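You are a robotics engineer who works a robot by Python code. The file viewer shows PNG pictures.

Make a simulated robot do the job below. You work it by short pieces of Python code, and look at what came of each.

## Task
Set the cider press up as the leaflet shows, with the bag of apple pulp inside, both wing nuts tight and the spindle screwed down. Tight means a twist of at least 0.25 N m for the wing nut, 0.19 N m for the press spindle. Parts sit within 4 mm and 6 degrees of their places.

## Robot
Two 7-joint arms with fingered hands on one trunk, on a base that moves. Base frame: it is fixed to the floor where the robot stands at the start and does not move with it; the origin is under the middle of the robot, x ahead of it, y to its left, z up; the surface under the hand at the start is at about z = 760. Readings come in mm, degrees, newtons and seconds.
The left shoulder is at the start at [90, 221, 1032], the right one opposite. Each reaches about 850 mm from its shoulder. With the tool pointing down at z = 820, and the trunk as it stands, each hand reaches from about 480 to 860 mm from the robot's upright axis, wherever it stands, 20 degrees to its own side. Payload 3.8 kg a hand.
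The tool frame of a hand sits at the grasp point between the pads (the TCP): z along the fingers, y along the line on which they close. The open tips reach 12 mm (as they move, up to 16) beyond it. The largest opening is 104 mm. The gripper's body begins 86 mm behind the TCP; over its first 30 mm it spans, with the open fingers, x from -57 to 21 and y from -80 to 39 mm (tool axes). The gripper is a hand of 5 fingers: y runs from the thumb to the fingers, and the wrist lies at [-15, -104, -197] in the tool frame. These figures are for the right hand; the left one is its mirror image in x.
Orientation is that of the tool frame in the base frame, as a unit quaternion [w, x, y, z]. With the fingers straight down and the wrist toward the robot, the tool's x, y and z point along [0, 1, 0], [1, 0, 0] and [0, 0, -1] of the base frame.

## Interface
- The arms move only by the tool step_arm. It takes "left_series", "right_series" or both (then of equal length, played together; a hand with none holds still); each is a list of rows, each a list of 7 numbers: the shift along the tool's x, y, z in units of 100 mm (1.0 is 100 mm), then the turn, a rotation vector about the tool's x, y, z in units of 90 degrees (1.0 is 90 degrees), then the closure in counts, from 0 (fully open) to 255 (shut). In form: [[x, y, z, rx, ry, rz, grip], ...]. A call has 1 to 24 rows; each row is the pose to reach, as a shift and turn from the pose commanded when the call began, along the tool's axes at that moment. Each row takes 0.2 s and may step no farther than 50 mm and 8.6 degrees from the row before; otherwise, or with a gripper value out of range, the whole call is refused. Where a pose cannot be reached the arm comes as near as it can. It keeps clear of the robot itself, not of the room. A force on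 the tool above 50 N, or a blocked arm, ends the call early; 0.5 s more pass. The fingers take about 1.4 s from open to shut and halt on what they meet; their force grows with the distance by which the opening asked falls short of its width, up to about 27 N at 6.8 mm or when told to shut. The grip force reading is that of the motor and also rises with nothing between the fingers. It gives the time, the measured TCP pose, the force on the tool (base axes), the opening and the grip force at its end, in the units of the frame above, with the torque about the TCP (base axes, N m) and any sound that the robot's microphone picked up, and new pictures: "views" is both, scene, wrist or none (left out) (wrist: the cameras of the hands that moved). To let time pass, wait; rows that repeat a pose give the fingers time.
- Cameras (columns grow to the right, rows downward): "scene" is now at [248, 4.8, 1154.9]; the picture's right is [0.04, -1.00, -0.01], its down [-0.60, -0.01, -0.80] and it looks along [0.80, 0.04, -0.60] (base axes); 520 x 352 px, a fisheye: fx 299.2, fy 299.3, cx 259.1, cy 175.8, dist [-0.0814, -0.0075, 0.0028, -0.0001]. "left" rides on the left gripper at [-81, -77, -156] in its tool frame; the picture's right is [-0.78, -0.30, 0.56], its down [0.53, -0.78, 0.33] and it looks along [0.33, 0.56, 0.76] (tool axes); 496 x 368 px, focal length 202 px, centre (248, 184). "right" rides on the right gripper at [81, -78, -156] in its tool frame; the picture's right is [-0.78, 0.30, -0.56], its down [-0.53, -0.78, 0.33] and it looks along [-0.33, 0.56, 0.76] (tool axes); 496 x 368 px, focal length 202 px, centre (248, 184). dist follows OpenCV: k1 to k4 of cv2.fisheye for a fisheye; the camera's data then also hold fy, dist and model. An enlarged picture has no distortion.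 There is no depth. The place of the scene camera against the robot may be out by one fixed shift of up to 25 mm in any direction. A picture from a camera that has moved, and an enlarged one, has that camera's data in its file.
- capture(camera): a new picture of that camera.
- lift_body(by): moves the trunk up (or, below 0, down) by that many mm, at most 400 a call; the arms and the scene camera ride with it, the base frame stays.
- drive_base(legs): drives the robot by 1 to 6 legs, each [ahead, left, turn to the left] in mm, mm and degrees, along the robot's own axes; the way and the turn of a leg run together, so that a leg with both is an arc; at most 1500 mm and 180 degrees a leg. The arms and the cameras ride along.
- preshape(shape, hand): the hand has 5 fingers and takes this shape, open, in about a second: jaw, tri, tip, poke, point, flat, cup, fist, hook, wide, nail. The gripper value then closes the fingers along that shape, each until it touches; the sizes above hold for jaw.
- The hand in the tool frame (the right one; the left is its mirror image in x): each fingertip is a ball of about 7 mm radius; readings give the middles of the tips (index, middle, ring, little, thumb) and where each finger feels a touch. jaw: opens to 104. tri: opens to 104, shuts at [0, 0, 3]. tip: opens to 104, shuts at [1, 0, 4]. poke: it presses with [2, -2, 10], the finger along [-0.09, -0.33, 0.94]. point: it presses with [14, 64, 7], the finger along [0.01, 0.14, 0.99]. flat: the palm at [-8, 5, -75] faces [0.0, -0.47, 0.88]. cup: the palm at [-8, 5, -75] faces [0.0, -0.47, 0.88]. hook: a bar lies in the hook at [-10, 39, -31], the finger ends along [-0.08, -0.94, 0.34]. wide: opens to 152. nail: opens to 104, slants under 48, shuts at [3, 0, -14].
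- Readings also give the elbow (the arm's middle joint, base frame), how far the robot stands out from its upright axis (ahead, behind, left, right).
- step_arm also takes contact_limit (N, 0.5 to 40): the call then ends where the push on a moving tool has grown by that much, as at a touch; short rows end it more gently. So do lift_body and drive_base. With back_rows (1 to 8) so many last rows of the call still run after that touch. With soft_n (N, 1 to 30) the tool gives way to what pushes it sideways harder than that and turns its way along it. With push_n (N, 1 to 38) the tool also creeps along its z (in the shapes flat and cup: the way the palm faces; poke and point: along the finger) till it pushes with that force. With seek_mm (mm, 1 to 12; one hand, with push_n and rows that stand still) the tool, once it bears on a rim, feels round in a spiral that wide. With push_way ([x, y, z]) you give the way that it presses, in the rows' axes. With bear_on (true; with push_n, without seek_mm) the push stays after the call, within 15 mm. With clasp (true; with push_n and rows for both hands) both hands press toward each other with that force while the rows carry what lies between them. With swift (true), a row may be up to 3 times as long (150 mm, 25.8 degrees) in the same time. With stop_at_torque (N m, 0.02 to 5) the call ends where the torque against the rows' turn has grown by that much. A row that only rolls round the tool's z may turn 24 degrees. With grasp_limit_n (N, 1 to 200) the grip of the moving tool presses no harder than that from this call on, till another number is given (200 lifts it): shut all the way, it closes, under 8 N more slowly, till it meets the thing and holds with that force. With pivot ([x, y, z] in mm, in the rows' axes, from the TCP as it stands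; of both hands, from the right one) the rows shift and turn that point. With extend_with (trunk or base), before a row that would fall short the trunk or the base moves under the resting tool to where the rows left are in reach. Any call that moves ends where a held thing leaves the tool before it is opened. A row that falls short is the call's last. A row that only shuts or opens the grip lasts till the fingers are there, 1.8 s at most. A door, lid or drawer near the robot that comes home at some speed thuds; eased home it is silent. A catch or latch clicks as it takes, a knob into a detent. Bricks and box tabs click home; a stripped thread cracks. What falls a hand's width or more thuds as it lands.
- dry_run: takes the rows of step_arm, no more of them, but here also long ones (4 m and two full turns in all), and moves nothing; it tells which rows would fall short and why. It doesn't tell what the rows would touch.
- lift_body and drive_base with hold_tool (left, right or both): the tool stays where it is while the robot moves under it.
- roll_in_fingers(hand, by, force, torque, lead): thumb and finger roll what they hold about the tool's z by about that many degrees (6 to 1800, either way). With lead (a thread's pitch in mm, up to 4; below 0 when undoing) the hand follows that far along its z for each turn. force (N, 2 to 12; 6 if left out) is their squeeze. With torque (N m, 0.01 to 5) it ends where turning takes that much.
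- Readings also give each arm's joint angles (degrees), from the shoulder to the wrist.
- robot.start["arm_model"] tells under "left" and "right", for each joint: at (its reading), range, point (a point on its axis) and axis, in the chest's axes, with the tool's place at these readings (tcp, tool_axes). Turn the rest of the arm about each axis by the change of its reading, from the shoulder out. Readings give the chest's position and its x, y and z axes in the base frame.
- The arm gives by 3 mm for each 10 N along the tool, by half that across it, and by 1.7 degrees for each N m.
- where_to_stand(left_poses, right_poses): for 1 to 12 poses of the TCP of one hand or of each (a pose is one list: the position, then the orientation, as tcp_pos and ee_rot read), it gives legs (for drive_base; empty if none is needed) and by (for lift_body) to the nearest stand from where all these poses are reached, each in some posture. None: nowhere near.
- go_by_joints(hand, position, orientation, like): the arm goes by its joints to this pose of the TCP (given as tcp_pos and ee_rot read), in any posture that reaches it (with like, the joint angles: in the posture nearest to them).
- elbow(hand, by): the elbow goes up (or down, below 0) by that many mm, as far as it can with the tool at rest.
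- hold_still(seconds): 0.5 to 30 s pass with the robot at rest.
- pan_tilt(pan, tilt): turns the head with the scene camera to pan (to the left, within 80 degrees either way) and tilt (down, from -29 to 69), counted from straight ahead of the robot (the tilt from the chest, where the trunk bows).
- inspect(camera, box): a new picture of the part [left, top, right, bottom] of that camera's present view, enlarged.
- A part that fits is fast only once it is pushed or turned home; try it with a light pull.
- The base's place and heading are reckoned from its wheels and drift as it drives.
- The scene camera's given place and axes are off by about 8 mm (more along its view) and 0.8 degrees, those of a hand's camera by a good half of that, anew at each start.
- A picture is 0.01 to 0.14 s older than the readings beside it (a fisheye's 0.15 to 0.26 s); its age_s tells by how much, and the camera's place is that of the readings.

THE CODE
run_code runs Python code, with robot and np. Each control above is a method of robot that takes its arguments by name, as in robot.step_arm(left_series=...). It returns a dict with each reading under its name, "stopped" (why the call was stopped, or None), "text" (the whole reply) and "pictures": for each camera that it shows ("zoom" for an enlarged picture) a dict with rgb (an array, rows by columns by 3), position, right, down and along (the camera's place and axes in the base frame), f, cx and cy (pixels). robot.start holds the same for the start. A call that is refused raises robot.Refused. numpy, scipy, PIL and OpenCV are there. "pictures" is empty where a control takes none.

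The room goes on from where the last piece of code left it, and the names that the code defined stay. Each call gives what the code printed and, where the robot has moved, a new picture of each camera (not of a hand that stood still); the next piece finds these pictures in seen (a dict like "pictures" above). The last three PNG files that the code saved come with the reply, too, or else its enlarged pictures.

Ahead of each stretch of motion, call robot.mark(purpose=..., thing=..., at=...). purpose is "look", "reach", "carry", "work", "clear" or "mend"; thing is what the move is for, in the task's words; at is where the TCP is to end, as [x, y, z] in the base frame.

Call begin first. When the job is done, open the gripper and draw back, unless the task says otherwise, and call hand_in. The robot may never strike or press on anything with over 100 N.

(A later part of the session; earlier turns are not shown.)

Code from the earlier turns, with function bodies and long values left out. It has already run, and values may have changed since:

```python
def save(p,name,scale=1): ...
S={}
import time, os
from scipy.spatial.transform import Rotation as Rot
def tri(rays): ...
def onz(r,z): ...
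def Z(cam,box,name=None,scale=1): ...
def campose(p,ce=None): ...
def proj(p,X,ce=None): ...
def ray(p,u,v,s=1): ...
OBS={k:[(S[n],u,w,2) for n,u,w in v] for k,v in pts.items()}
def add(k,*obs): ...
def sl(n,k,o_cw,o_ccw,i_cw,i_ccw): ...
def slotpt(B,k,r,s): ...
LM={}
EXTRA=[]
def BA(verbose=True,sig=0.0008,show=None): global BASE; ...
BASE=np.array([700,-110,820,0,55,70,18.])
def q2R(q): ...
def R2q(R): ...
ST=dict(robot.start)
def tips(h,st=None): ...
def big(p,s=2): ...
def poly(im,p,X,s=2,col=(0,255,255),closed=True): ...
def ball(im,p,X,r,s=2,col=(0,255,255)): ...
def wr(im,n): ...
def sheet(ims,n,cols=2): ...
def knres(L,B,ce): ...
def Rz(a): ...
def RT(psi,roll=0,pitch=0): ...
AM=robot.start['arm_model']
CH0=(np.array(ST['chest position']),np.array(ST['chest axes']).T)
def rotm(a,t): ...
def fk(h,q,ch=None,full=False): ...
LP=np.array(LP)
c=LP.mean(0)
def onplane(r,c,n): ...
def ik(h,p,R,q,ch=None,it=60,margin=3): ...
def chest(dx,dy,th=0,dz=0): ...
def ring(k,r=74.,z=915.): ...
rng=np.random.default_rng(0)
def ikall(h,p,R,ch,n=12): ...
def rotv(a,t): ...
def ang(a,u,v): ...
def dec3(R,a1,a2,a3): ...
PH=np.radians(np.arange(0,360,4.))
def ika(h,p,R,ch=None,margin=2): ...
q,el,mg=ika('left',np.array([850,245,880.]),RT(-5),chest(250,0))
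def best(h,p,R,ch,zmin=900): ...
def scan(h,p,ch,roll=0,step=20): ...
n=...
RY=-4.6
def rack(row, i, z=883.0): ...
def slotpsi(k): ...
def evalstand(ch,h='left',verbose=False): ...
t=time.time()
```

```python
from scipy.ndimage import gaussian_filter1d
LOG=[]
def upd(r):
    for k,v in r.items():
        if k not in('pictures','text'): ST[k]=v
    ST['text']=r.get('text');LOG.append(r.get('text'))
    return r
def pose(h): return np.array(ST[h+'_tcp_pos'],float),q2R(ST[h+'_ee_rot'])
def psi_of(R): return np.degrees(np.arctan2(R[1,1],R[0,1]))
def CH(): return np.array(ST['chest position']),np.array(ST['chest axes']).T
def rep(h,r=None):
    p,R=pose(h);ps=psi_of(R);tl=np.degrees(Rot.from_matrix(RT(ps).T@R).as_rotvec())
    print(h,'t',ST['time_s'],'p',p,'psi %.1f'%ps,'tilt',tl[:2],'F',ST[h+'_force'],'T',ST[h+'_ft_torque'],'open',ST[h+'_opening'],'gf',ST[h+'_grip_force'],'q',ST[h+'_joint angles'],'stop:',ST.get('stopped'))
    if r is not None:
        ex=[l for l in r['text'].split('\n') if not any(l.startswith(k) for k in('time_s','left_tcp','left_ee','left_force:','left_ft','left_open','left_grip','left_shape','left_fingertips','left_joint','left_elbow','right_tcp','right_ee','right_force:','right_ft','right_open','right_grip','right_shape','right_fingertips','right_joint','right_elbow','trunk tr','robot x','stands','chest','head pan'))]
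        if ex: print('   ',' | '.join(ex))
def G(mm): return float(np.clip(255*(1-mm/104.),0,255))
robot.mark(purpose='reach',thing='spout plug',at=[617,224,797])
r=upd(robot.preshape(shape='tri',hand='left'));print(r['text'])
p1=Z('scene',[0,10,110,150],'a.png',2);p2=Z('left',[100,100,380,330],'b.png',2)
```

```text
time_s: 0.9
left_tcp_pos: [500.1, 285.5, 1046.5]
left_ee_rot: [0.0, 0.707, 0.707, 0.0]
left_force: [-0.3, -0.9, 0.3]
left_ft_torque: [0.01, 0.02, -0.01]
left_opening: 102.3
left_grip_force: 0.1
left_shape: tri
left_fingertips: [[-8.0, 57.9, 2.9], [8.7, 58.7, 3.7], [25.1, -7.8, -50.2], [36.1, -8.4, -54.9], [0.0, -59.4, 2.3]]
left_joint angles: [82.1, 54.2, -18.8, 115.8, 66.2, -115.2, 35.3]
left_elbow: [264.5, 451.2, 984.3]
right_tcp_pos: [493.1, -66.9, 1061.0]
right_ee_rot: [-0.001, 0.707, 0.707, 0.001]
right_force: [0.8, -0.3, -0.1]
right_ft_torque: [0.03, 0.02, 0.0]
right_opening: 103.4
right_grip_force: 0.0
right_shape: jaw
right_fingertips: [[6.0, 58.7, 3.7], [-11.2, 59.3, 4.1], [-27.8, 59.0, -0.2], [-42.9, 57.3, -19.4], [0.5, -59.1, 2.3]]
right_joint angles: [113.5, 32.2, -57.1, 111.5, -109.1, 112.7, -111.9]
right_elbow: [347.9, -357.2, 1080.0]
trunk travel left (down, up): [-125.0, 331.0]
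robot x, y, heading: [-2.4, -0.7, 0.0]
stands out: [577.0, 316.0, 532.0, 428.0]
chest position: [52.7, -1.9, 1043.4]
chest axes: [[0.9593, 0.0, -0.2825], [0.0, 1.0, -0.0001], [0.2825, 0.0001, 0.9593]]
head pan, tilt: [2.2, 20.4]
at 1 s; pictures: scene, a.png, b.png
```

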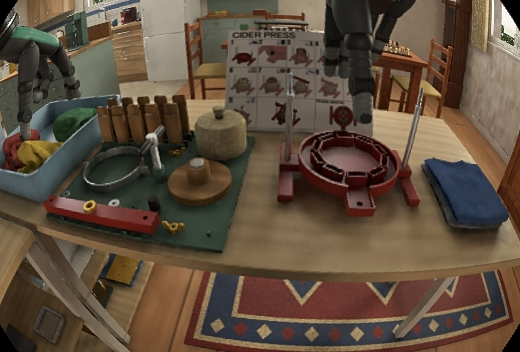

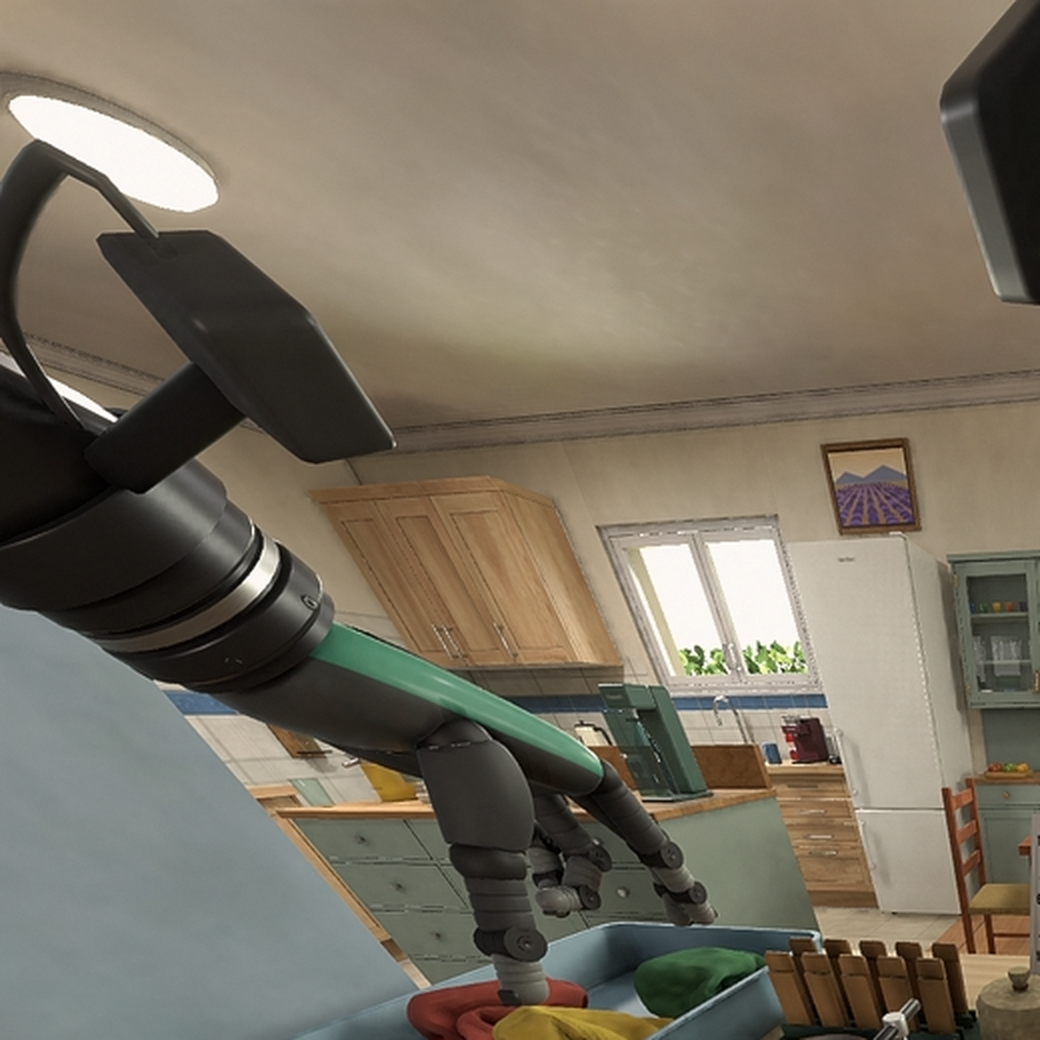

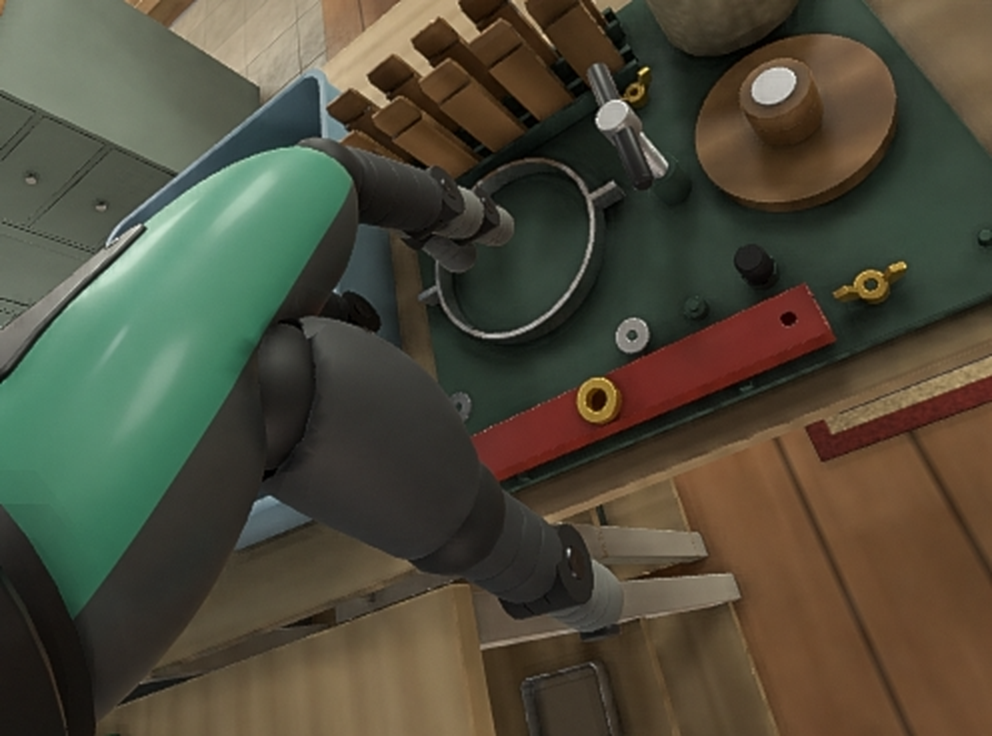

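```python
GR={'left':0.,'right':0.}
def RP(psi,t=(0,0)): return RT(psi)@Rot.from_rotvec(np.radians([t[0],t[1],0])).as_matrix()
def decomp(R):
    ps=psi_of(R)
    for _ in range(4):
        t=np.degrees(Rot.from_matrix(RT(ps).T@R).as_rotvec());ps-=t[2]
    return ps,t[:2]
def path(h,wps,v=40.,w=8.0,rnd=25.,n=None,start=None):
    """wps: (p,psi,tilt|None,grip|None). Rounded corners, eased ends. Returns list of (p,R,grip)."""
    p0,R0_=start or pose(h);ps,t=decomp(R0_)
    ps+=360*round((PSI.get(h,ps)-ps)/360)
    K=[np.r_[p0,ps,t,GR[h]]]
    for wp in wps:
        wp=list(wp)+[None]*(4-len(wp))
        K.append(np.r_[wp[0],K[-1][3] if wp[1] is None else wp[1],(0,0) if wp[2] is None else wp[2],K[-1][6] if wp[3] is None else wp[3]])
    K=np.array(K);D=np.diff(K,axis=0)
    L=np.maximum(np.maximum(np.linalg.norm(D[:,:3],axis=1)/v,np.linalg.norm(D[:,3:6],axis=1)/w),1e-3)
    s=np.r_[0,np.cumsum(L)];ds=.02;sg=rnd/v if len(wps)>1 else 0;sg=max(sg*.6,.35);pad=2.2*sg
    u=np.arange(-pad,s[-1]+pad+ds,ds);X=np.stack([np.interp(u,s,K[:,j]) for j in range(7)],1)
    X=gaussian_filter1d(X,sg/ds,axis=0,mode='nearest',truncate=2.2)
    u0,u1=-sg,s[-1]+sg;N=n or max(1,int(np.ceil(u1-u0)))
    Y=np.stack([np.interp(np.linspace(u0,u1,N+1)[1:],u,X[:,j]) for j in range(7)],1);Y[-1]=K[-1]
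    return [(y[:3],RP(y[3],y[4:6]),float(y[6]),y[3]) for y in Y]
PSI={}
def rows(h,P,start=None):
    p0,R=start or pose(h);out=[];prev=np.zeros(3)
    for q in P:
        rv=Rot.from_matrix(R.T@q[1]).as_rotvec();a=np.linalg.norm(rv)
        if a>2:
            alt=rv*(a-2*np.pi)/a
            if np.linalg.norm(alt-prev)<np.linalg.norm(rv-prev): rv=alt
        prev=rv;out.append([float(x) for x in np.r_[R.T@(q[0]-p0)/100,rv/(np.pi/2),np.clip(q[2],0,255)]])
    return out
def dry(h,P):
    if len(P)>24: P=[P[int(round(i))] for i in np.linspace(0,len(P)-1,24)]
    r=robot.dry_run(**{h+'_series':rows(h,P)});print('dry',h,len(P),r['text'].replace('\n',' | '));return r
def run(PP,**kw):
    n=len(next(iter(PP.values())));nc=int(np.ceil(n/24));m=int(np.ceil(n/nc))
    for i in range(0,n,m):
        r=upd(robot.step_arm(**{h+'_series':rows(h,P[i:i+m]) for h,P in PP.items()},**kw))
        for h,P in PP.items():
            q=P[i:i+m][-1];GR[h]=q[2];PSI[h]=q[3]
        if r['stopped']: break
    for h in PP: rep(h,r)
    return r
def go(h,wps,v=40.,w=8.,rnd=25.,n=None,**kw): return run({h:path(h,wps,v,w,rnd,n)},**kw)
PL=path('left',[([600,235,900],-45,None,G(48)),([617,224,842],-55)],n=10)
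PR=path('right',[([470,-400,930],45)],n=10)
dry('left',PL+path('left',[([617,224,795],-55),([617,224,870],-55),([620,-157,870],-55),([620,-157,820],-55)],start=PL[-1][:2],n=12));dry('right',PR)
print(np.array(rows('left',PL)),np.array(rows('right',PR)))
```

```text
dry left 22 left hand would fall short: row 20, 21, 22 (row 20: the arm would meet the other arm; short by 19.0 mm and 0.0 degrees; the last pose is in reach with the trunk moved by 50.0 mm; with extend_with the robot looks for a place from which the rows are in reach) | left fingertips at the last pose, as now bent (base frame): [[648.0, -209.0, 818.0], [662.0, -200.0, 817.0], [637.0, -136.0, 871.0], [645.0, -129.0, 876.0], [587.0, -109.0, 819.0]]
dry right 10 right hand would fall short: row 7, 8, 9, 10 (row 7: joint 7 at its end (1 is at the shoulder); short by 18.0 mm and 3.0 degrees; another posture of the arm reaches the last pose; with extend_with the robot looks for a place from which the rows are in reach) | right fingertips at the last pose, as now bent (base frame): [[506.0, -355.0, 928.0], [519.0, -366.0, 927.0], [531.0, -378.0, 931.0], [540.0, -390.0, 950.0], [427.0, -442.0, 929.0]]
[[ -0.04   0.08   0.11   0.     0.     0.04  10.61]
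 [ -0.11   0.21   0.31   0.     0.     0.11  29.47]
 [ -0.18   0.35   0.52   0.     0.     0.18  48.78]
 [ -0.25   0.5    0.73   0.     0.     0.25  68.09]
 [ -0.32   0.64   0.93   0.     0.     0.32  87.4 ]
 [ -0.39   0.78   1.14   0.     0.     0.39 106.71]
 [ -0.46   0.92   1.35   0.     0.     0.46 125.69]
 [ -0.53   1.03   1.59   0.     0.     0.52 136.53]
 [ -0.58   1.12   1.88   0.     0.     0.58 137.31]
 [ -0.62   1.17   2.05   0.     0.     0.61 137.31]] [[-0.23 -0.02  0.09  0.   -0.   -0.03  0.  ]
 [-0.59 -0.04  0.23  0.   -0.   -0.09  0.  ]
 [-0.95 -0.07  0.37  0.   -0.   -0.14  0.  ]
 [-1.31 -0.09  0.51  0.   -0.   -0.2   0.  ]
 [-1.67 -0.12  0.65  0.   -0.   -0.25  0.  ]
 [-2.03 -0.14  0.79  0.   -0.   -0.3   0.  ]
 [-2.39 -0.17  0.93  0.   -0.   -0.36  0.  ]
 [-2.75 -0.19  1.07  0.   -0.   -0.41  0.  ]
 [-3.1  -0.22  1.21  0.   -0.   -0.47  0.  ]
 [-3.33 -0.23  1.3   0.   -0.   -0.5   0.  ]]
at 1 s; pictures: scene
```

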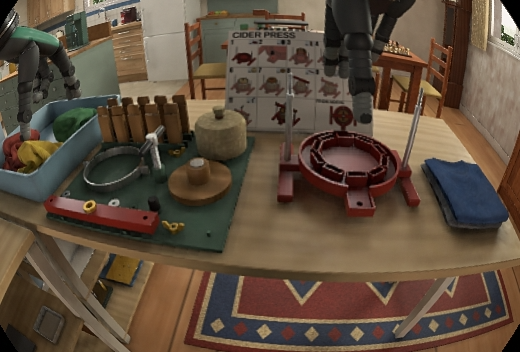

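```python
for p,ps in [([470,-400,930],20),([470,-400,1000],30),([450,-370,1020],40),([520,-400,980],45),([480,-380,960],30)]:
    print(p,ps);r=robot.dry_run(right_series=rows('right',path('right',[(p,ps)],n=10)));print(r['text'][:200])
print(r.keys())
for p,ps in [([470,-400,960],30)]:
    q,el,mg=ika('right',np.array(p,float),RT(ps),CH());print(np.c_[q,el,mg][::4])
```

```text
[470, -400, 930] 20
right hand would fall short: row 9, 10 (row 9: joint 7 at its end (1 is at the shoulder); short by 15.0 mm and 1.0 degrees; another posture of the arm reaches the last pose; with extend_with the robot
[470, -400, 1000] 30
right hand would fall short: row 8, 9, 10 (row 8: joint 7 at its end (1 is at the shoulder); short by 12.0 mm and 1.0 degrees; another posture of the arm reaches the last pose; with extend_with the ro
[450, -370, 1020] 40
right hand would fall short: row 8, 9, 10 (row 8: joint 7 at its end (1 is at the shoulder); short by 20.0 mm and 3.0 degrees; another posture of the arm reaches the last pose; with extend_with the ro
[520, -400, 980] 45
right hand would fall short: row 7, 8, 9, 10 (row 7: joint 7 at its end (1 is at the shoulder); short by 22.0 mm and 3.0 degrees; another posture of the arm reaches the last pose; with extend_with the
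[480, -380, 960] 30
right hand would fall short: row 8, 9, 10 (row 8: joint 7 at its end (1 is at the shoulder); short by 5.0 mm and 0.0 degrees; another posture of the arm reaches the last pose; with extend_with the rob
dict_keys(['stopped', 'text', 'right hand would fall short', 'right fingertips at the last pose, as now bent (base frame)', 'pictures'])
[[  34.69   62.97   22.51  110.65   84.66 -100.69  -11.98  155.22 -488.37  924.55   14.31]
 [  44.27   50.2    22.6   110.65   73.87 -112.91  -14.4   198.24 -454.73  887.68    2.09]
 [ 154.14  -17.76  112.96  110.65  -96.83  -85.69 -113.52  291.9  -160.01 1236.69    5.24]
 [ 166.63  -11.13  124.25  110.65 -107.4   -73.53 -110.87  249.8  -190.74 1277.01    3.37]
 [   8.82   78.3    36.96  110.65   97.28  -85.16  -12.24  108.69 -512.67  987.84   29.84]
 [  31.56   66.14   23.3   110.65   87.21  -97.58  -11.76  145.1  -494.91  935.87   17.42]
 [  42.14   53.39   22.25  110.65 -103.31  109.89  166.45  187.2  -464.18  895.55    5.11]
 [ 150.76  -19.02  109.87  110.65   85.69   88.78   66.18  301.65 -154.28 1224.65    3.98]
 [ 163.67  -13.01  121.6   110.65   75.34   76.51   68.24  260.68 -181.95 1268.22    6.33]
 [  -4.02   80.86   47.57  110.65  -80.16   82.07  167.29  100.82 -514.9  1002.2     4.71]
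 [  27.86   69.3    24.7   110.65  -90.28   94.46  168.32  135.35 -500.64  947.91    3.68]
 [  33.92  130.27  -22.66  110.65  149.2   -46.04  -39.33   62.55 -453.32 1212.34   14.8 ]
 [  43.39  117.5   -22.42  110.65  131.08  -54.05  -26.88   58.45 -487.36 1156.07   29.5 ]
 [  60.22  105.01  -30.07  110.65  116.83  -64.38  -18.81   66.76 -509.02 1094.38   33.35]
 [ 127.01   96.53  -87.92  110.65  105.14  -76.    -14.08   86.83 -516.61 1032.07   33.35]
 [  29.96  136.61  -23.84  110.65  -20.09   43.34  132.67   69.18 -432.44 1237.06   10.39]
 [  38.27  123.89  -22.07  110.65  -40.42   49.65  147.49   58.95 -471.74 1185.17   23.11]
 [  50.04  111.17  -24.43  110.65  -56.45   58.99  157.64   61.08 -499.87 1125.61   14.36]
 [  80.25   99.49  -45.61  110.65  -69.25   70.07  163.92   75.4  -514.63 1063.      8.08]]
at 1 s; pictures: scene
```

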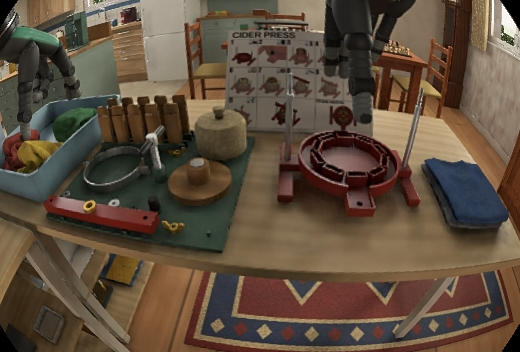

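```python
CAMT={'left':(np.array([-81,-77,-156.]),np.array([[-0.78,-0.30,0.56],[0.53,-0.78,0.33],[0.33,0.56,0.76]]).T),'right':(np.array([81,-78,-156.]),np.array([[-0.78,0.30,-0.56],[-0.53,-0.78,0.33],[-0.33,0.56,0.76]]).T)}
def campix(h,p,R,X):
    o,C=CAMT[h];Y=(np.array(X)-(p+R@o))@(R@C);return 202*Y[:2]/Y[2]+[248,184]
for p,ps,t in [([450,-400,950],0,(0,0)),([450,-400,950],5,(0,20)),([450,-400,950],10,(0,30)),([430,-380,950],20,(0,30)),([430,-380,950],30,(0,30)),([430,-380,950],30,(-20,30)),([430,-380,950],30,(20,30))]:
    r=robot.dry_run(right_series=rows('right',path('right',[(p,ps,t)],n=10)))
    print(p,ps,t,RP(ps,t)[:,2],campix('right',np.array(p)+[310,-90,150],RP(ps,t),[755,-163,850]),r['text'][:100])
```

```text
[450, -400, 950] 0 (0, 0) [ 0.  0. -1.] [-51.2  143.83] every row is in reach
right fingertips at the last pose, as now bent (base frame): [[507.0, -394.0, 
[450, -400, 950] 5 (0, 20) [-0.03  0.34 -0.94] [ 62.67 190.4 ] every row is in reach
right fingertips at the last pose, as now bent (base frame): [[506.0, -388.0, 
[450, -400, 950] 10 (0, 30) [-0.09  0.49 -0.87] [106.81 199.96] every row is in reach
right fingertips at the last pose, as now bent (base frame): [[505.0, -383.0, 
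[430, -380, 950] 20 (0, 30) [-0.17  0.47 -0.87] [140.6  181.96] right hand would fall short: row 9, 10 (row 9: joint 1, 7 at its end (1 is at the shoulder); short b
[430, -380, 950] 30 (0, 30) [-0.25  0.43 -0.87] [160.69 170.38] right hand would fall short: row 8, 9, 10 (row 8: joint 7 at its end (1 is at the shoulder); short b
[430, -380, 950] 30 (-20, 30) [ 0.04  0.59 -0.81] [135.6  214.74] right hand would fall short: row 8, 9, 10 (row 8: joint 1, 7 at its end (1 is at the shoulder); shor
[430, -380, 950] 30 (20, 30) [-0.53  0.26 -0.81] [181.3  127.51] right hand would fall short: row 10 (row 10: joint 6, 7 at its end (1 is at the shoulder); short by
at 1 s; pictures: scene
```

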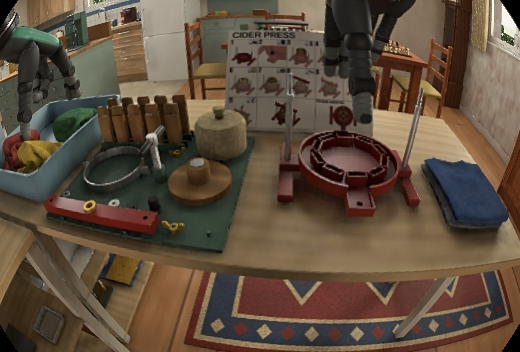

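```python
PL=path('left',[([600,235,900],-45,None,G(48)),([617,224,842],-55)],n=11)
PR=path('right',[([450,-400,950],10,(0,30))],n=11)
robot.mark(purpose='reach',thing='spout plug',at=[617,224,842])
r=run({'left':PL,'right':PR})
print(ST['left_fingertips'],ST['chest position'],ST['chest axes'],ST['robot x, y, heading'])
def zbox(cam,X,half,pic=None):
    p=pic or robot.capture(camera=cam)['pictures'][cam];p['cam']=cam
    uv=proj(p,np.array(X,float));H,W=p['rgb'].shape[:2];hx=half;hy=half if cam=='scene' else half*368/496
    b=np.array([uv[0]-hx,uv[1]-hy,uv[0]+hx,uv[1]+hy]);b[[0,2]]+=max(0,-b[0])-max(0,b[2]-W);b[[1,3]]+=max(0,-b[1])-max(0,b[3]-H)
    return b
def ZX(cam,X,half,name=None): return Z(cam,zbox(cam,X,half),name,2)
S['l1a']=ZX('left',LM['plug'],70,'a.png');S['l1b']=ZX('left',LM['plate'],90,'b.png');S['r1a']=ZX('right',[700,-163,830],80,'c.png')
```

```text
left t 5.2 p [618.3 225.3 843.5] psi -55.0 tilt [0.07 0.14] F [-0.6, 0.7, 0.4] T [-0.01, -0.01, 0.02] open 47.5 gf 0.2 q [67.8, 44.0, -31.6, 87.7, 78.0, -82.7, -29.2] stop: None
    left joints allow a turn about the tool's z of: [80.0, -210.0] | right joints allow a turn about the tool's z of: [130.0, 0.0]
right t 5.2 p [ 448.7 -395.9  952. ] psi 10.1 tilt [-0.1  29.86] F [0.8, 0.0, 0.7] T [-0.01, 0.03, -0.01] open 103.6 gf 0.1 q [168.5, 108.2, -125.7, 106.9, -70.7, 81.4, -172.5] stop: None
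    left joints allow a turn about the tool's z of: [80.0, -210.0] | right joints allow a turn about the tool's z of: [130.0, 0.0]
[[-9.5, 31.2, 3.6], [9.3, 30.6, 4.3], [24.7, -6.9, -54.7], [35.9, -7.9, -61.9], [0.6, -32.2, 3.3]] [51.3, -0.8, 1043.7] [[0.9597, 0.0, -0.281], [0.0, 1.0, 0.0], [0.281, 0.0, 0.9597]] [-2.4, -0.7, 0.0]
at 5 s; pictures: scene, right, left, a.png, b.png, c.png
```

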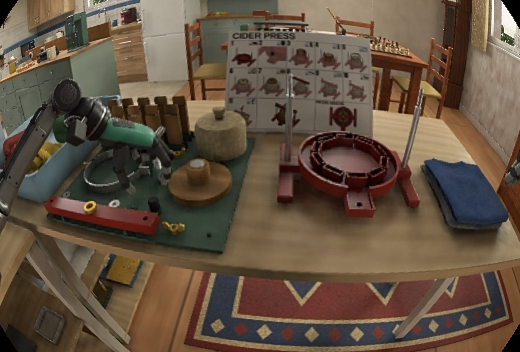

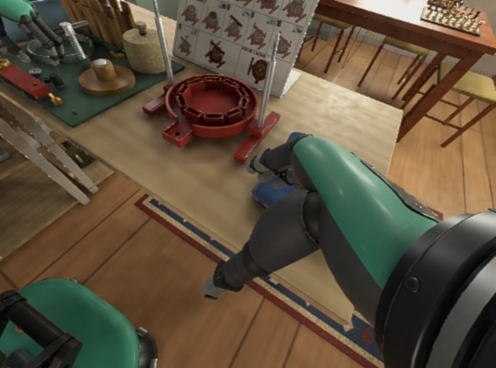

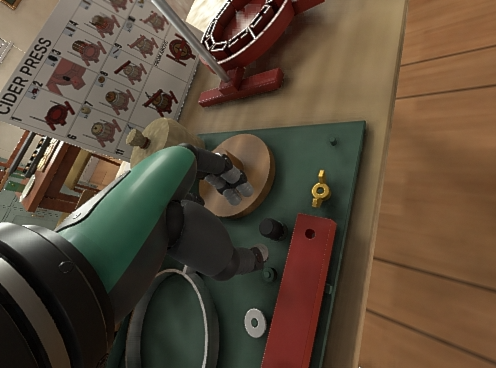

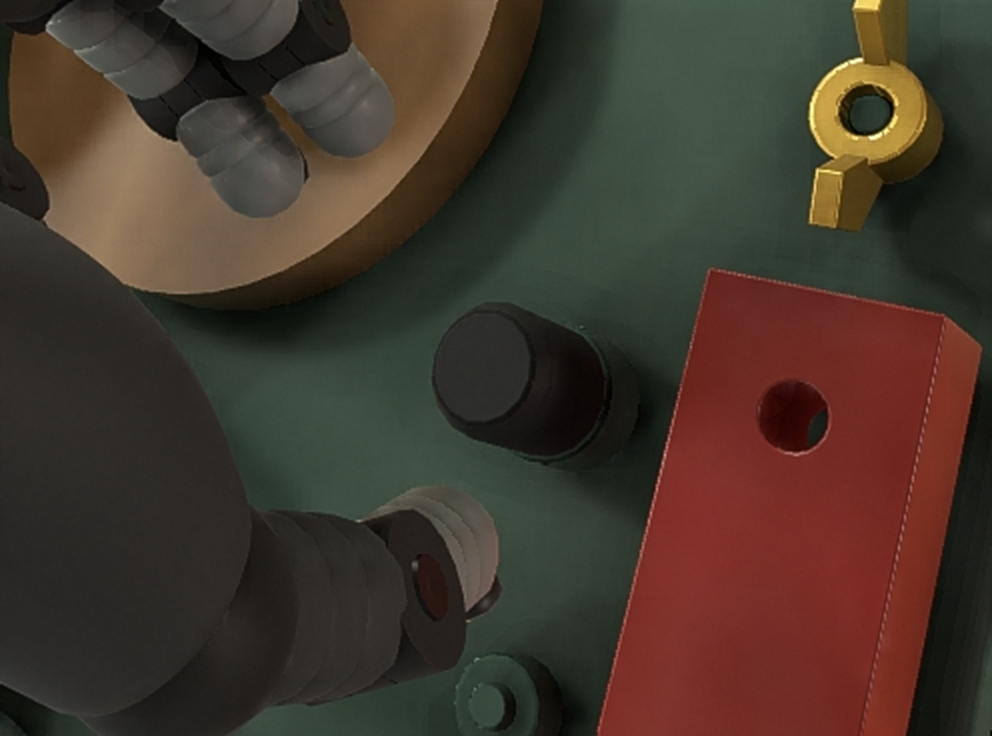

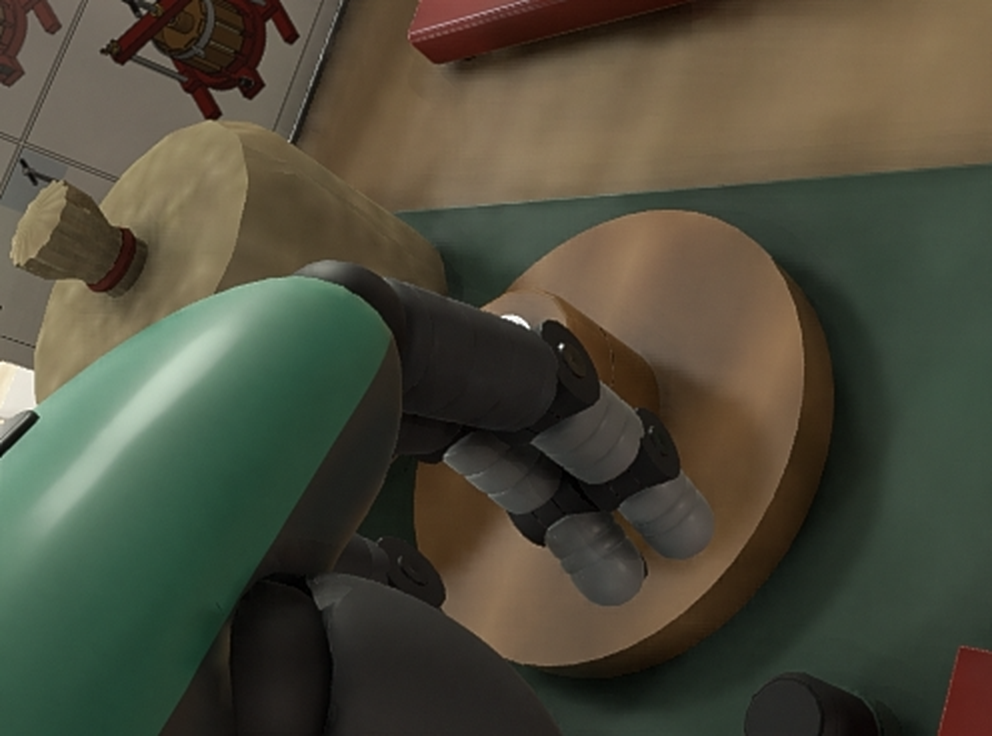

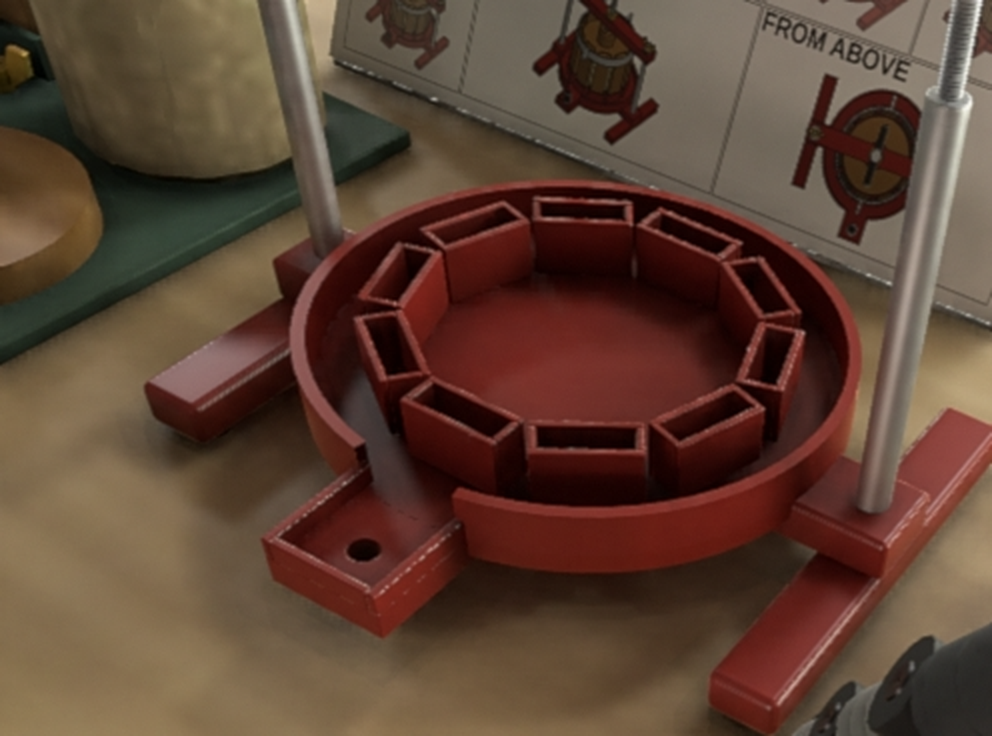

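```python
add('plug',('l1a',483,366));add('beamholeR',('l1a',794,416));add('nutA',('l1a',866,110));add('pegW',('l1a',487,704));add('beamc1',('l1a',710,269),('l1b',960,647));add('beamc2',('l1a',945,316))
add('spouthole',('r1a',364,550));add('matFR',('r1a',410,133));add('postRsh',('r1a',948,95),('base',920,233));add('knot',('l1b',40,222))
sl('r1a',6,(528,449),(648,449),(531,421),(644,422));sl('r1a',5,(402,400),(493,443),(433,378),(522,420));sl('r1a',7,(679,447),(765,406),(652,422),(739,384))
sl('r1a',8,(778,388),(804,330),(738,380),(764,322));sl('r1a',9,(799,313),(761,256),(760,321),(722,264));sl('r1a',0,(742,243),(661,207),(720,260),(637,224))
sl('r1a',1,(632,200),(535,197),(634,222),(533,218));sl('r1a',2,(505,201),(421,230),(529,219),(443,249));sl('r1a',3,(400,242),(358,299),(441,250),(400,309));sl('r1a',4,(355,317),(388,381),(398,311),(430,373))
BA(show=['plug','beamholeR','nutA','pegW','beamc1','beamc2','spouthole','matFR','postRsh','postLsh','knot','F1tR'])
S['l1c']=ZX('left',[570,140,780],60,'a.png');S['l1d']=ZX('left',[600,330,790],70,'b.png');S['r1b']=ZX('right',[620,200,790],75,'c.png')
```

```text
scene [  4.04  14.89 -10.77] [ 0.31 -0.77 -0.49]
left [ 2.02  0.88 -1.27] [-0.07 -0.16 -0.88]
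right [7.86 4.87 5.46] [ 0.46  0.2  -0.35]
BASE [ 758.33 -164.18  823.43] -2.2036304877725255 [67.67 84.78 20.97] sd [0.32 0.47 0.29] rms 0.9343863371693059
beamholeR [571.21 223.46 798.81] [0.44 0.26 0.6 ] [0.6  0.71 1.29 0.99]
nutA [572.77 172.94 780.08] [0.42 0.27 0.65] [0.77 1.36 0.85 1.01]
plug [618.68 224.09 802.79] [0.53 0.27 0.69] [0.87 1.76 1.48 0.35]
knot [845.16 127.45 883.21] [0.95 0.43 0.58] [1.29 1.   0.56 0.35]
spouthole [ 623.13 -158.51  799.16] [0.45 0.45 0.49] [0.47 0.24 0.44]
postLsh [763.48 -28.67 947.59] [1.29 0.45 0.84] [0.26 0.86]
pegW [618.78 273.77 781.46] [0.59 0.34 0.87] [1.75 1.24 0.72 0.12]
beamc1 [586.49 204.32 798.59] [0.43 0.25 0.57] [1.31 1.34 0.46 0.47 0.55]
beamc2 [553.29 206.87 798.36] [0.41 0.27 0.6 ] [0.72 0.49 3.38 0.5 ]
matFR [915.14  51.06 765.94] [1.12 0.67 0.69] [1.21 1.78 0.65]
F1tR [852.73 229.73 894.1 ] [1.4  0.58 0.88] [0.82 0.89 0.53]
postRsh [ 752.25 -298.58  948.44] [0.8  0.57 0.52] [0.53 0.94]
at 5 s; pictures: a.png, b.png, c.png
```

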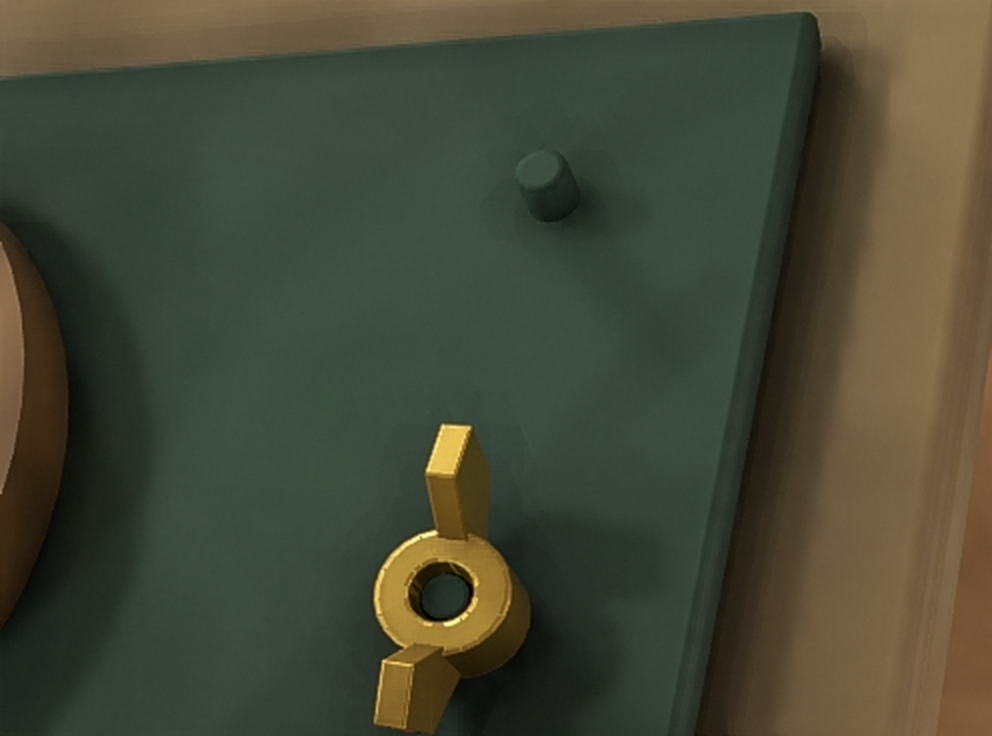

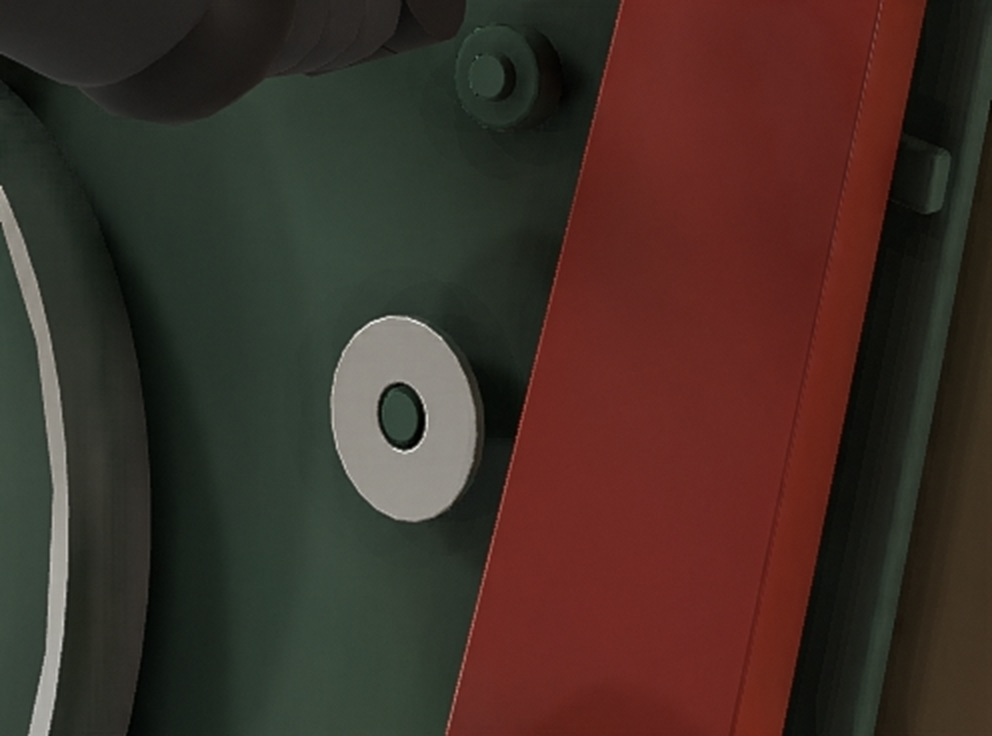

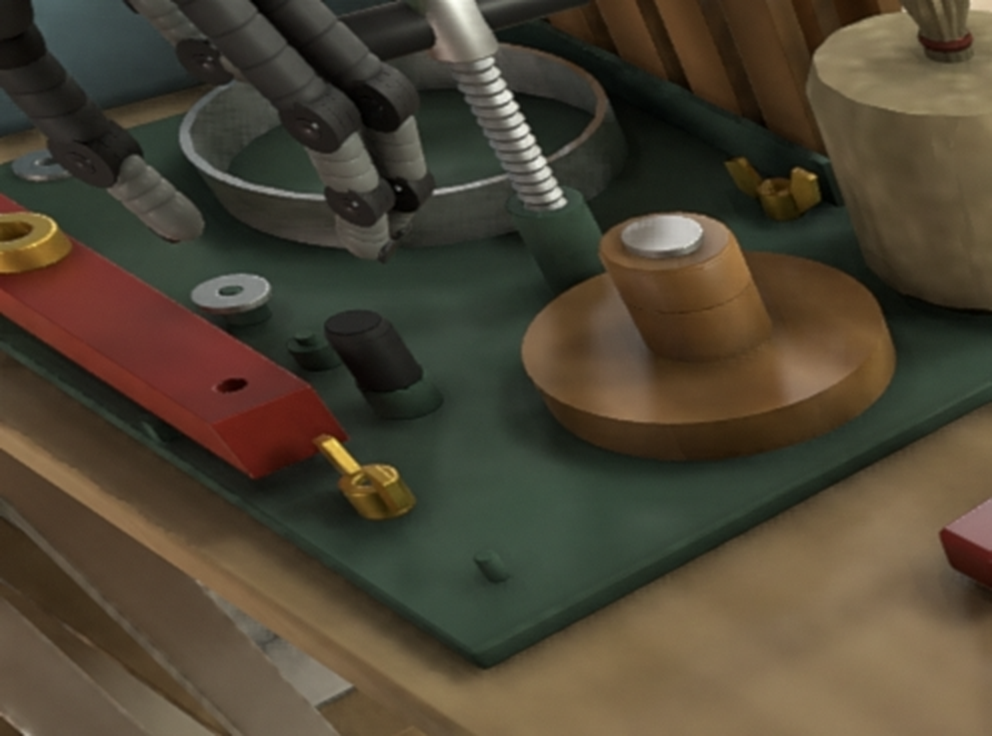

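```python
add('pegN',('l1c',541,170),('r1b',485,557));add('washA',('l1d',402,417),('r1b',231,290));add('plug',('r1b',353,321));add('plate',('r1b',662,232));add('beamholeR',('r1b',232,385));add('nutB',('r1b',779,185))
OBS['beamc2']=[o for o in OBS['beamc2'] if o[0] is not S['rr']];OBS.pop('matNR');EXTRA[0]=lambda L,B,ce:[(L['beamc1'][2]-L['beamc2'][2])/.3,(L['beamc1'][2]-L['beamholeR'][2])/.3,*((L['postLtop']-L['postLsh'])[:2]/.3),(L['postLsh'][2]-L['postRsh'][2])/.3]
BA(show=['plug','beamholeR','nutA','pegW','pegN','washA','plate','nutB','spouthole','matFR','postRsh','postLsh','knot','F1tR'])
P=LM['plug'].copy()
print('plug radius',np.linalg.norm(onz(ray(S['l1a'],483,303,2),P[2]-2)-P),'holder',np.linalg.norm(onz(ray(S['l1a'],610,390,2),777)[:2]-P[:2]))
robot.mark(purpose='reach',thing='spout plug',at=[P[0],P[1],794])
r=go('left',[([P[0],P[1],794],-55,None,G(40))],v=20)
p=Z('left',[215,180,315,254],'a.png',2)
```

```text
scene [  4.57  14.86 -10.49] [ 0.29 -0.83 -0.51]
left [ 2.2   1.47 -1.13] [-0.04 -0.18 -0.9 ]
right [8.57 5.2  6.27] [ 0.51  0.09 -0.37]
BASE [ 758.32 -163.86  823.26] -2.151622189645482 [67.64 84.74 20.96] sd [0.3  0.42 0.29] rms 0.9232173320707276
beamholeR [571.35 223.75 798.13] [0.4  0.24 0.51] [0.25 0.38 1.09 0.69 0.49]
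nutA [572.96 173.14 779.35] [0.4  0.25 0.63] [0.62 1.61 0.95 0.87]
plug [619.18 224.44 801.61] [0.46 0.25 0.54] [0.43 1.98 1.76 0.22 0.84]
plate [708.1  152.9  823.49] [0.6  0.35 0.55] [0.38 1.84 1.31 0.42]
nutB [818.59 234.87 779.67] [0.87 0.49 0.72] [0.51 0.81 1.3  1.3 ]
knot [845.43 127.75 882.87] [0.91 0.4  0.57] [1.28 0.85 0.7  0.7 ]
spouthole [ 623.26 -158.34  798.99] [0.45 0.43 0.49] [0.52 0.41 0.65]
postLsh [762.8  -28.58 947.8 ] [0.81 0.42 0.51] [0.26 0.98]
pegN [567.55 108.1  776.74] [0.34 0.31 0.47] [0.82 1.63 1.29 0.72]
pegW [618.9  274.16 780.85] [0.56 0.32 0.83] [1.53 1.2  0.67 0.07]
washA [623.7  324.64 778.81] [0.57 0.4  0.72] [0.71 0.66 0.54 0.22]
matFR [914.79  51.56 765.89] [1.11 0.65 0.83] [1.34 1.66 0.51]
F1tR [852.97 230.07 893.7 ] [1.36 0.56 0.87] [0.77 0.87 0.51]
postRsh [ 752.66 -298.37  947.86] [0.78 0.54 0.47] [0.52 1.28]
plug radius 10.736668078776333 holder 10.168663081211221
left t 6.6 p [618.1 221.7 790.7] psi -55.0 tilt [0.07 0.14] F [-0.3, 0.1, 0.4] T [0.01, -0.02, 0.01] open 40.8 gf 0.0 q [62.5, 43.5, -32.4, 86.9, 76.1, -77.4, -31.9] stop: None
    left joints allow a turn about the tool's z of: [80.0, -210.0]
at 7 s; pictures: scene, left, a.png
```

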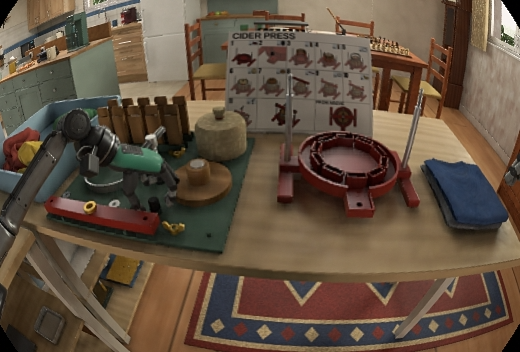

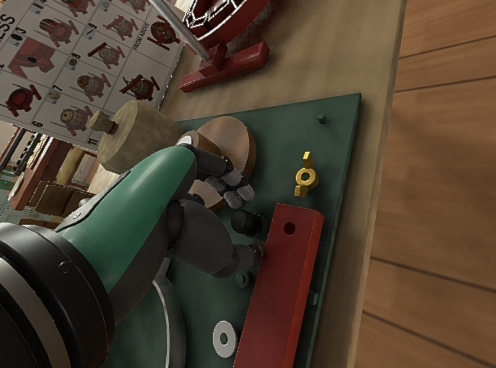

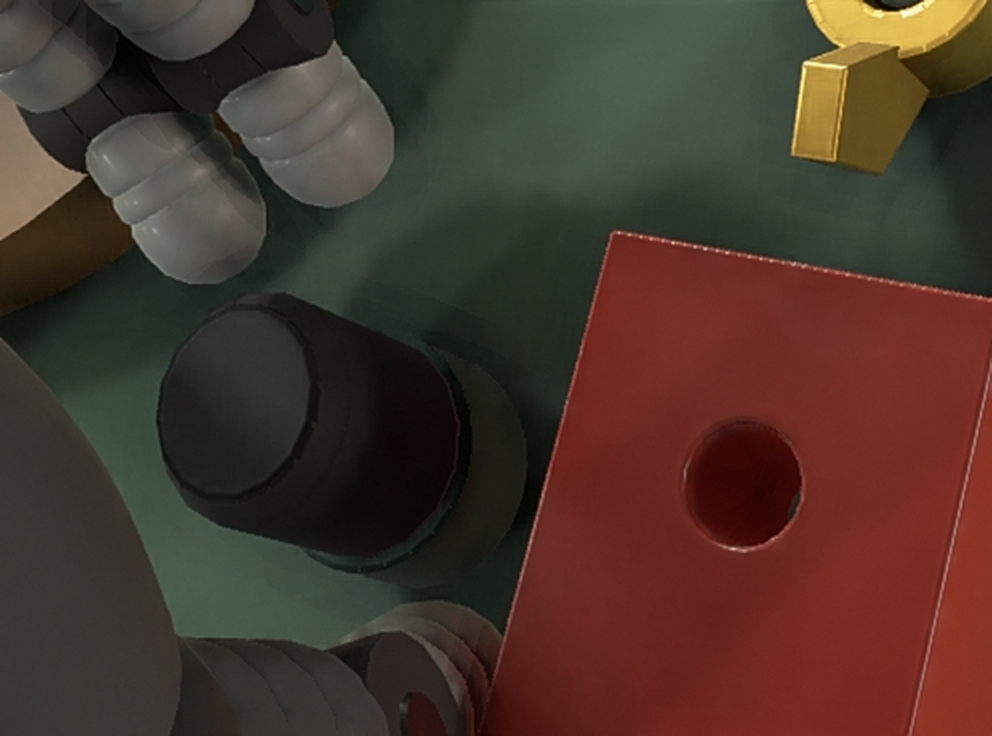

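```python
S['l2']=p
print(onz(ray(p,236,399,2),LM['plug'][2]),LM['plug']);print(onz(ray(p,743,485,2),LM['beamholeR'][2]),LM['beamholeR']);print(onz(ray(p,612,232,2),LM['beamc1'][2]),LM['beamc1'])
print(LOG[-1]);print(fk('left',ST['left_joint angles'],CH())[0])
o,R=campose(p,np.zeros(6));pp,RR=pose('left');print(RR.T@(o-pp))
```

```text
[618.92 224.32 801.61] [619.18 224.44 801.61]
[570.95 224.07 798.13] [571.35 223.75 798.13]
[586.38 205.   798.02] [586.62 204.63 798.02]
time_s: 6.6
left_tcp_pos: [618.1, 221.7, 790.7]
left_ee_rot: [-0.001, 0.954, 0.301, 0.001]
left_force: [-0.3, 0.1, 0.4]
left_ft_torque: [0.01, -0.02, 0.01]
left_opening: 40.8
left_grip_force: 0.0
left_shape: tri
left_fingertips: [[-7.9, 26.7, 4.1], [7.8, 26.8, 4.0], [24.7, -6.9, -54.7], [35.9, -7.9, -61.9], [0.2, -28.4, 2.6]]
left_joint angles: [62.5, 43.5, -32.4, 86.9, 76.1, -77.4, -31.9]
left_elbow: [265.9, 410.0, 897.7]
right_tcp_pos: [448.7, -396.0, 952.0]
right_ee_rot: [-0.197, 0.62, 0.741, 0.166]
right_force: [-0.5, -0.3, 0.5]
right_ft_torque: [0.02, -0.01, -0.02]
right_opening: 103.6
right_grip_force: 0.1
right_shape: jaw
right_fingertips: [[6.0, 58.7, 3.7], [-11.2, 59.3, 4.1], [-27.8, 59.0, -0.2], [-42.9, 57.3, -19.4], [0.5, -59.1, 2.3]]
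right_joint angles: [168.5, 108.2, -125.7, 106.9, -70.7, 81.4, -172.5]
right_elbow: [74.0, -508.0, 965.8]
left joints allow a turn about the tool's z of: [80.0, -210.0]
trunk travel left (down, up): [-125.0, 331.0]
robot x, y, heading: [-2.4, -0.7, 0.0]
stands out: [682.0, 316.0, 488.0, 576.0]
chest position: [51.3, -0.9, 1043.7]
chest axes: [[0.9597, 0.0, -0.281], [0.0, 1.0, 0.0001], [0.281, -0.0001, 0.9597]]
head pan, tilt: [2.2, 20.4]
[617.94 221.89 791.  ]
[ -81.16  -76.89 -155.9 ]
at 7 s; pictures: none, as the robot has not moved
```

```python
def seq(h,items,**kw):
    """items: (p,psi,tilt,grip) explicit rows"""
    return run({h:[(np.array(p,float),RP(ps,t or (0,0)) if not isinstance(t,np.ndarray) else RP(ps,t),g,ps) for p,ps,t,g in items]},**kw)
T=[P[0],P[1],793]
r=seq('left',[(T,-55,None,G(34)),(T,-55,None,G(34)),(T,-55,None,255)],grasp_limit_n=20)
print(ST['left_fingertips'])
p=Z('left',[215,180,315,254],'a.png',2)
```

```text
left t 8.6 p [619.4 225.6 793.7] psi -55.0 tilt [-0.18 -0.18] F [0.2, 0.0, 0.4] T [-0.02, -0.03, 0.02] open 15.5 gf 14.5 q [63.0, 43.4, -32.2, 86.0, 76.6, -78.0, -32.5] stop: None
    left_mean force: [-0.06, -0.24, 0.31] | left_touch: [[-7.5, 10.8, 4.0], [5.8, 8.8, 3.9], -, -, [-0.2, -9.4, 3.3]] | right_mean force: [-0.04, 0.0, 0.04] | left joints allow a turn about the tool's z of: [80.0, -200.0]
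[[-7.7, 13.7, 4.2], [8.8, 12.5, 3.7], [25.8, -6.8, -57.7], [36.0, -7.7, -63.8], [-1.2, -15.1, 3.4]]
at 9 s; pictures: scene, left, a.png
```

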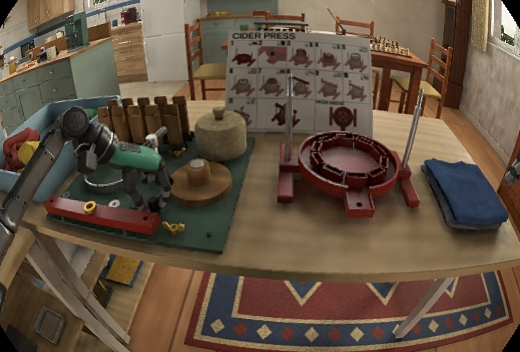

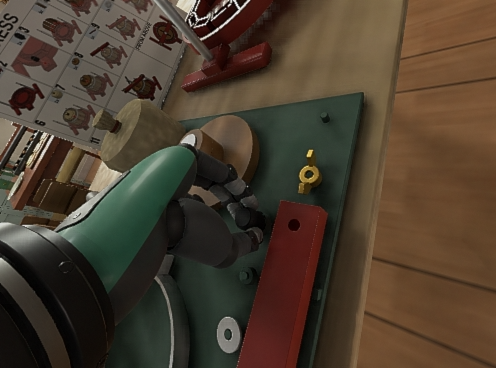

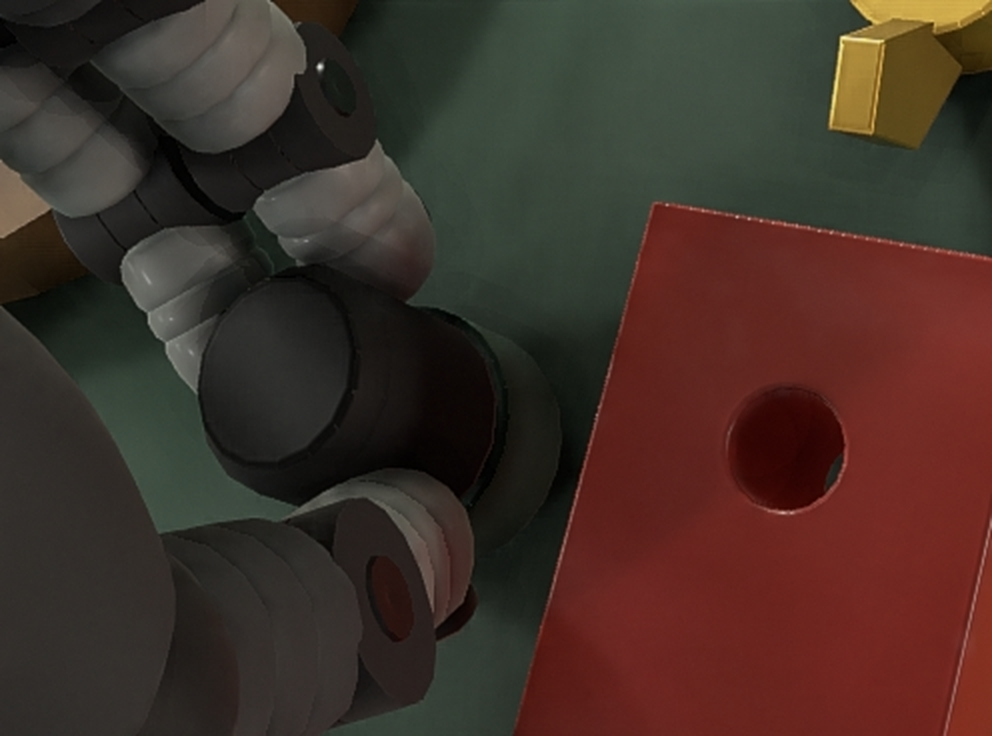

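```python
Hs=LM['spouthole'].copy()
robot.mark(purpose='carry',thing='spout plug',at=[Hs[0],Hs[1],816])
p0,_=pose('left')
PL=path('left',[([p0[0],p0[1],858],-55),([Hs[0]-3,Hs[1],864],-62),([Hs[0],Hs[1],838],-62)],v=32,rnd=20)
dry('left',PL)
r=run({'left':PL})
pp,_=pose('left')
S['l3']=ZX('left',Hs+[0,0,10],50,'a.png');S['s3']=ZX('scene',Hs+[0,0,15],30,'b.png');S['r3']=ZX('right',Hs+[0,0,15],41,'c.png')
```

```text
dry left 16 every row is in reach | left fingertips at the last pose, as now bent (base frame): [[623.0, -175.0, 836.0], [637.0, -165.0, 836.0], [642.0, -140.0, 897.0], [652.0, -134.0, 904.0], [615.0, -146.0, 837.0]]
left t 12.3 p [ 623.6 -157.9  838.9] psi -62.1 tilt [ 0.03 -0.11] F [-0.3, -1.2, -0.8] T [0.03, 0.0, -0.05] open 12.5 gf 20.3 q [90.4, -3.1, -60.7, 57.7, 65.7, -68.7, -10.0] stop: None
    left_touch: [[-6.9, 9.1, 4.0], [5.3, 8.8, 5.4], -, -, [0.3, -10.8, 3.0]] | left joints allow a turn about the tool's z of: [30.0, -90.0]
at 12 s; pictures: scene, left, a.png, b.png, c.png
```

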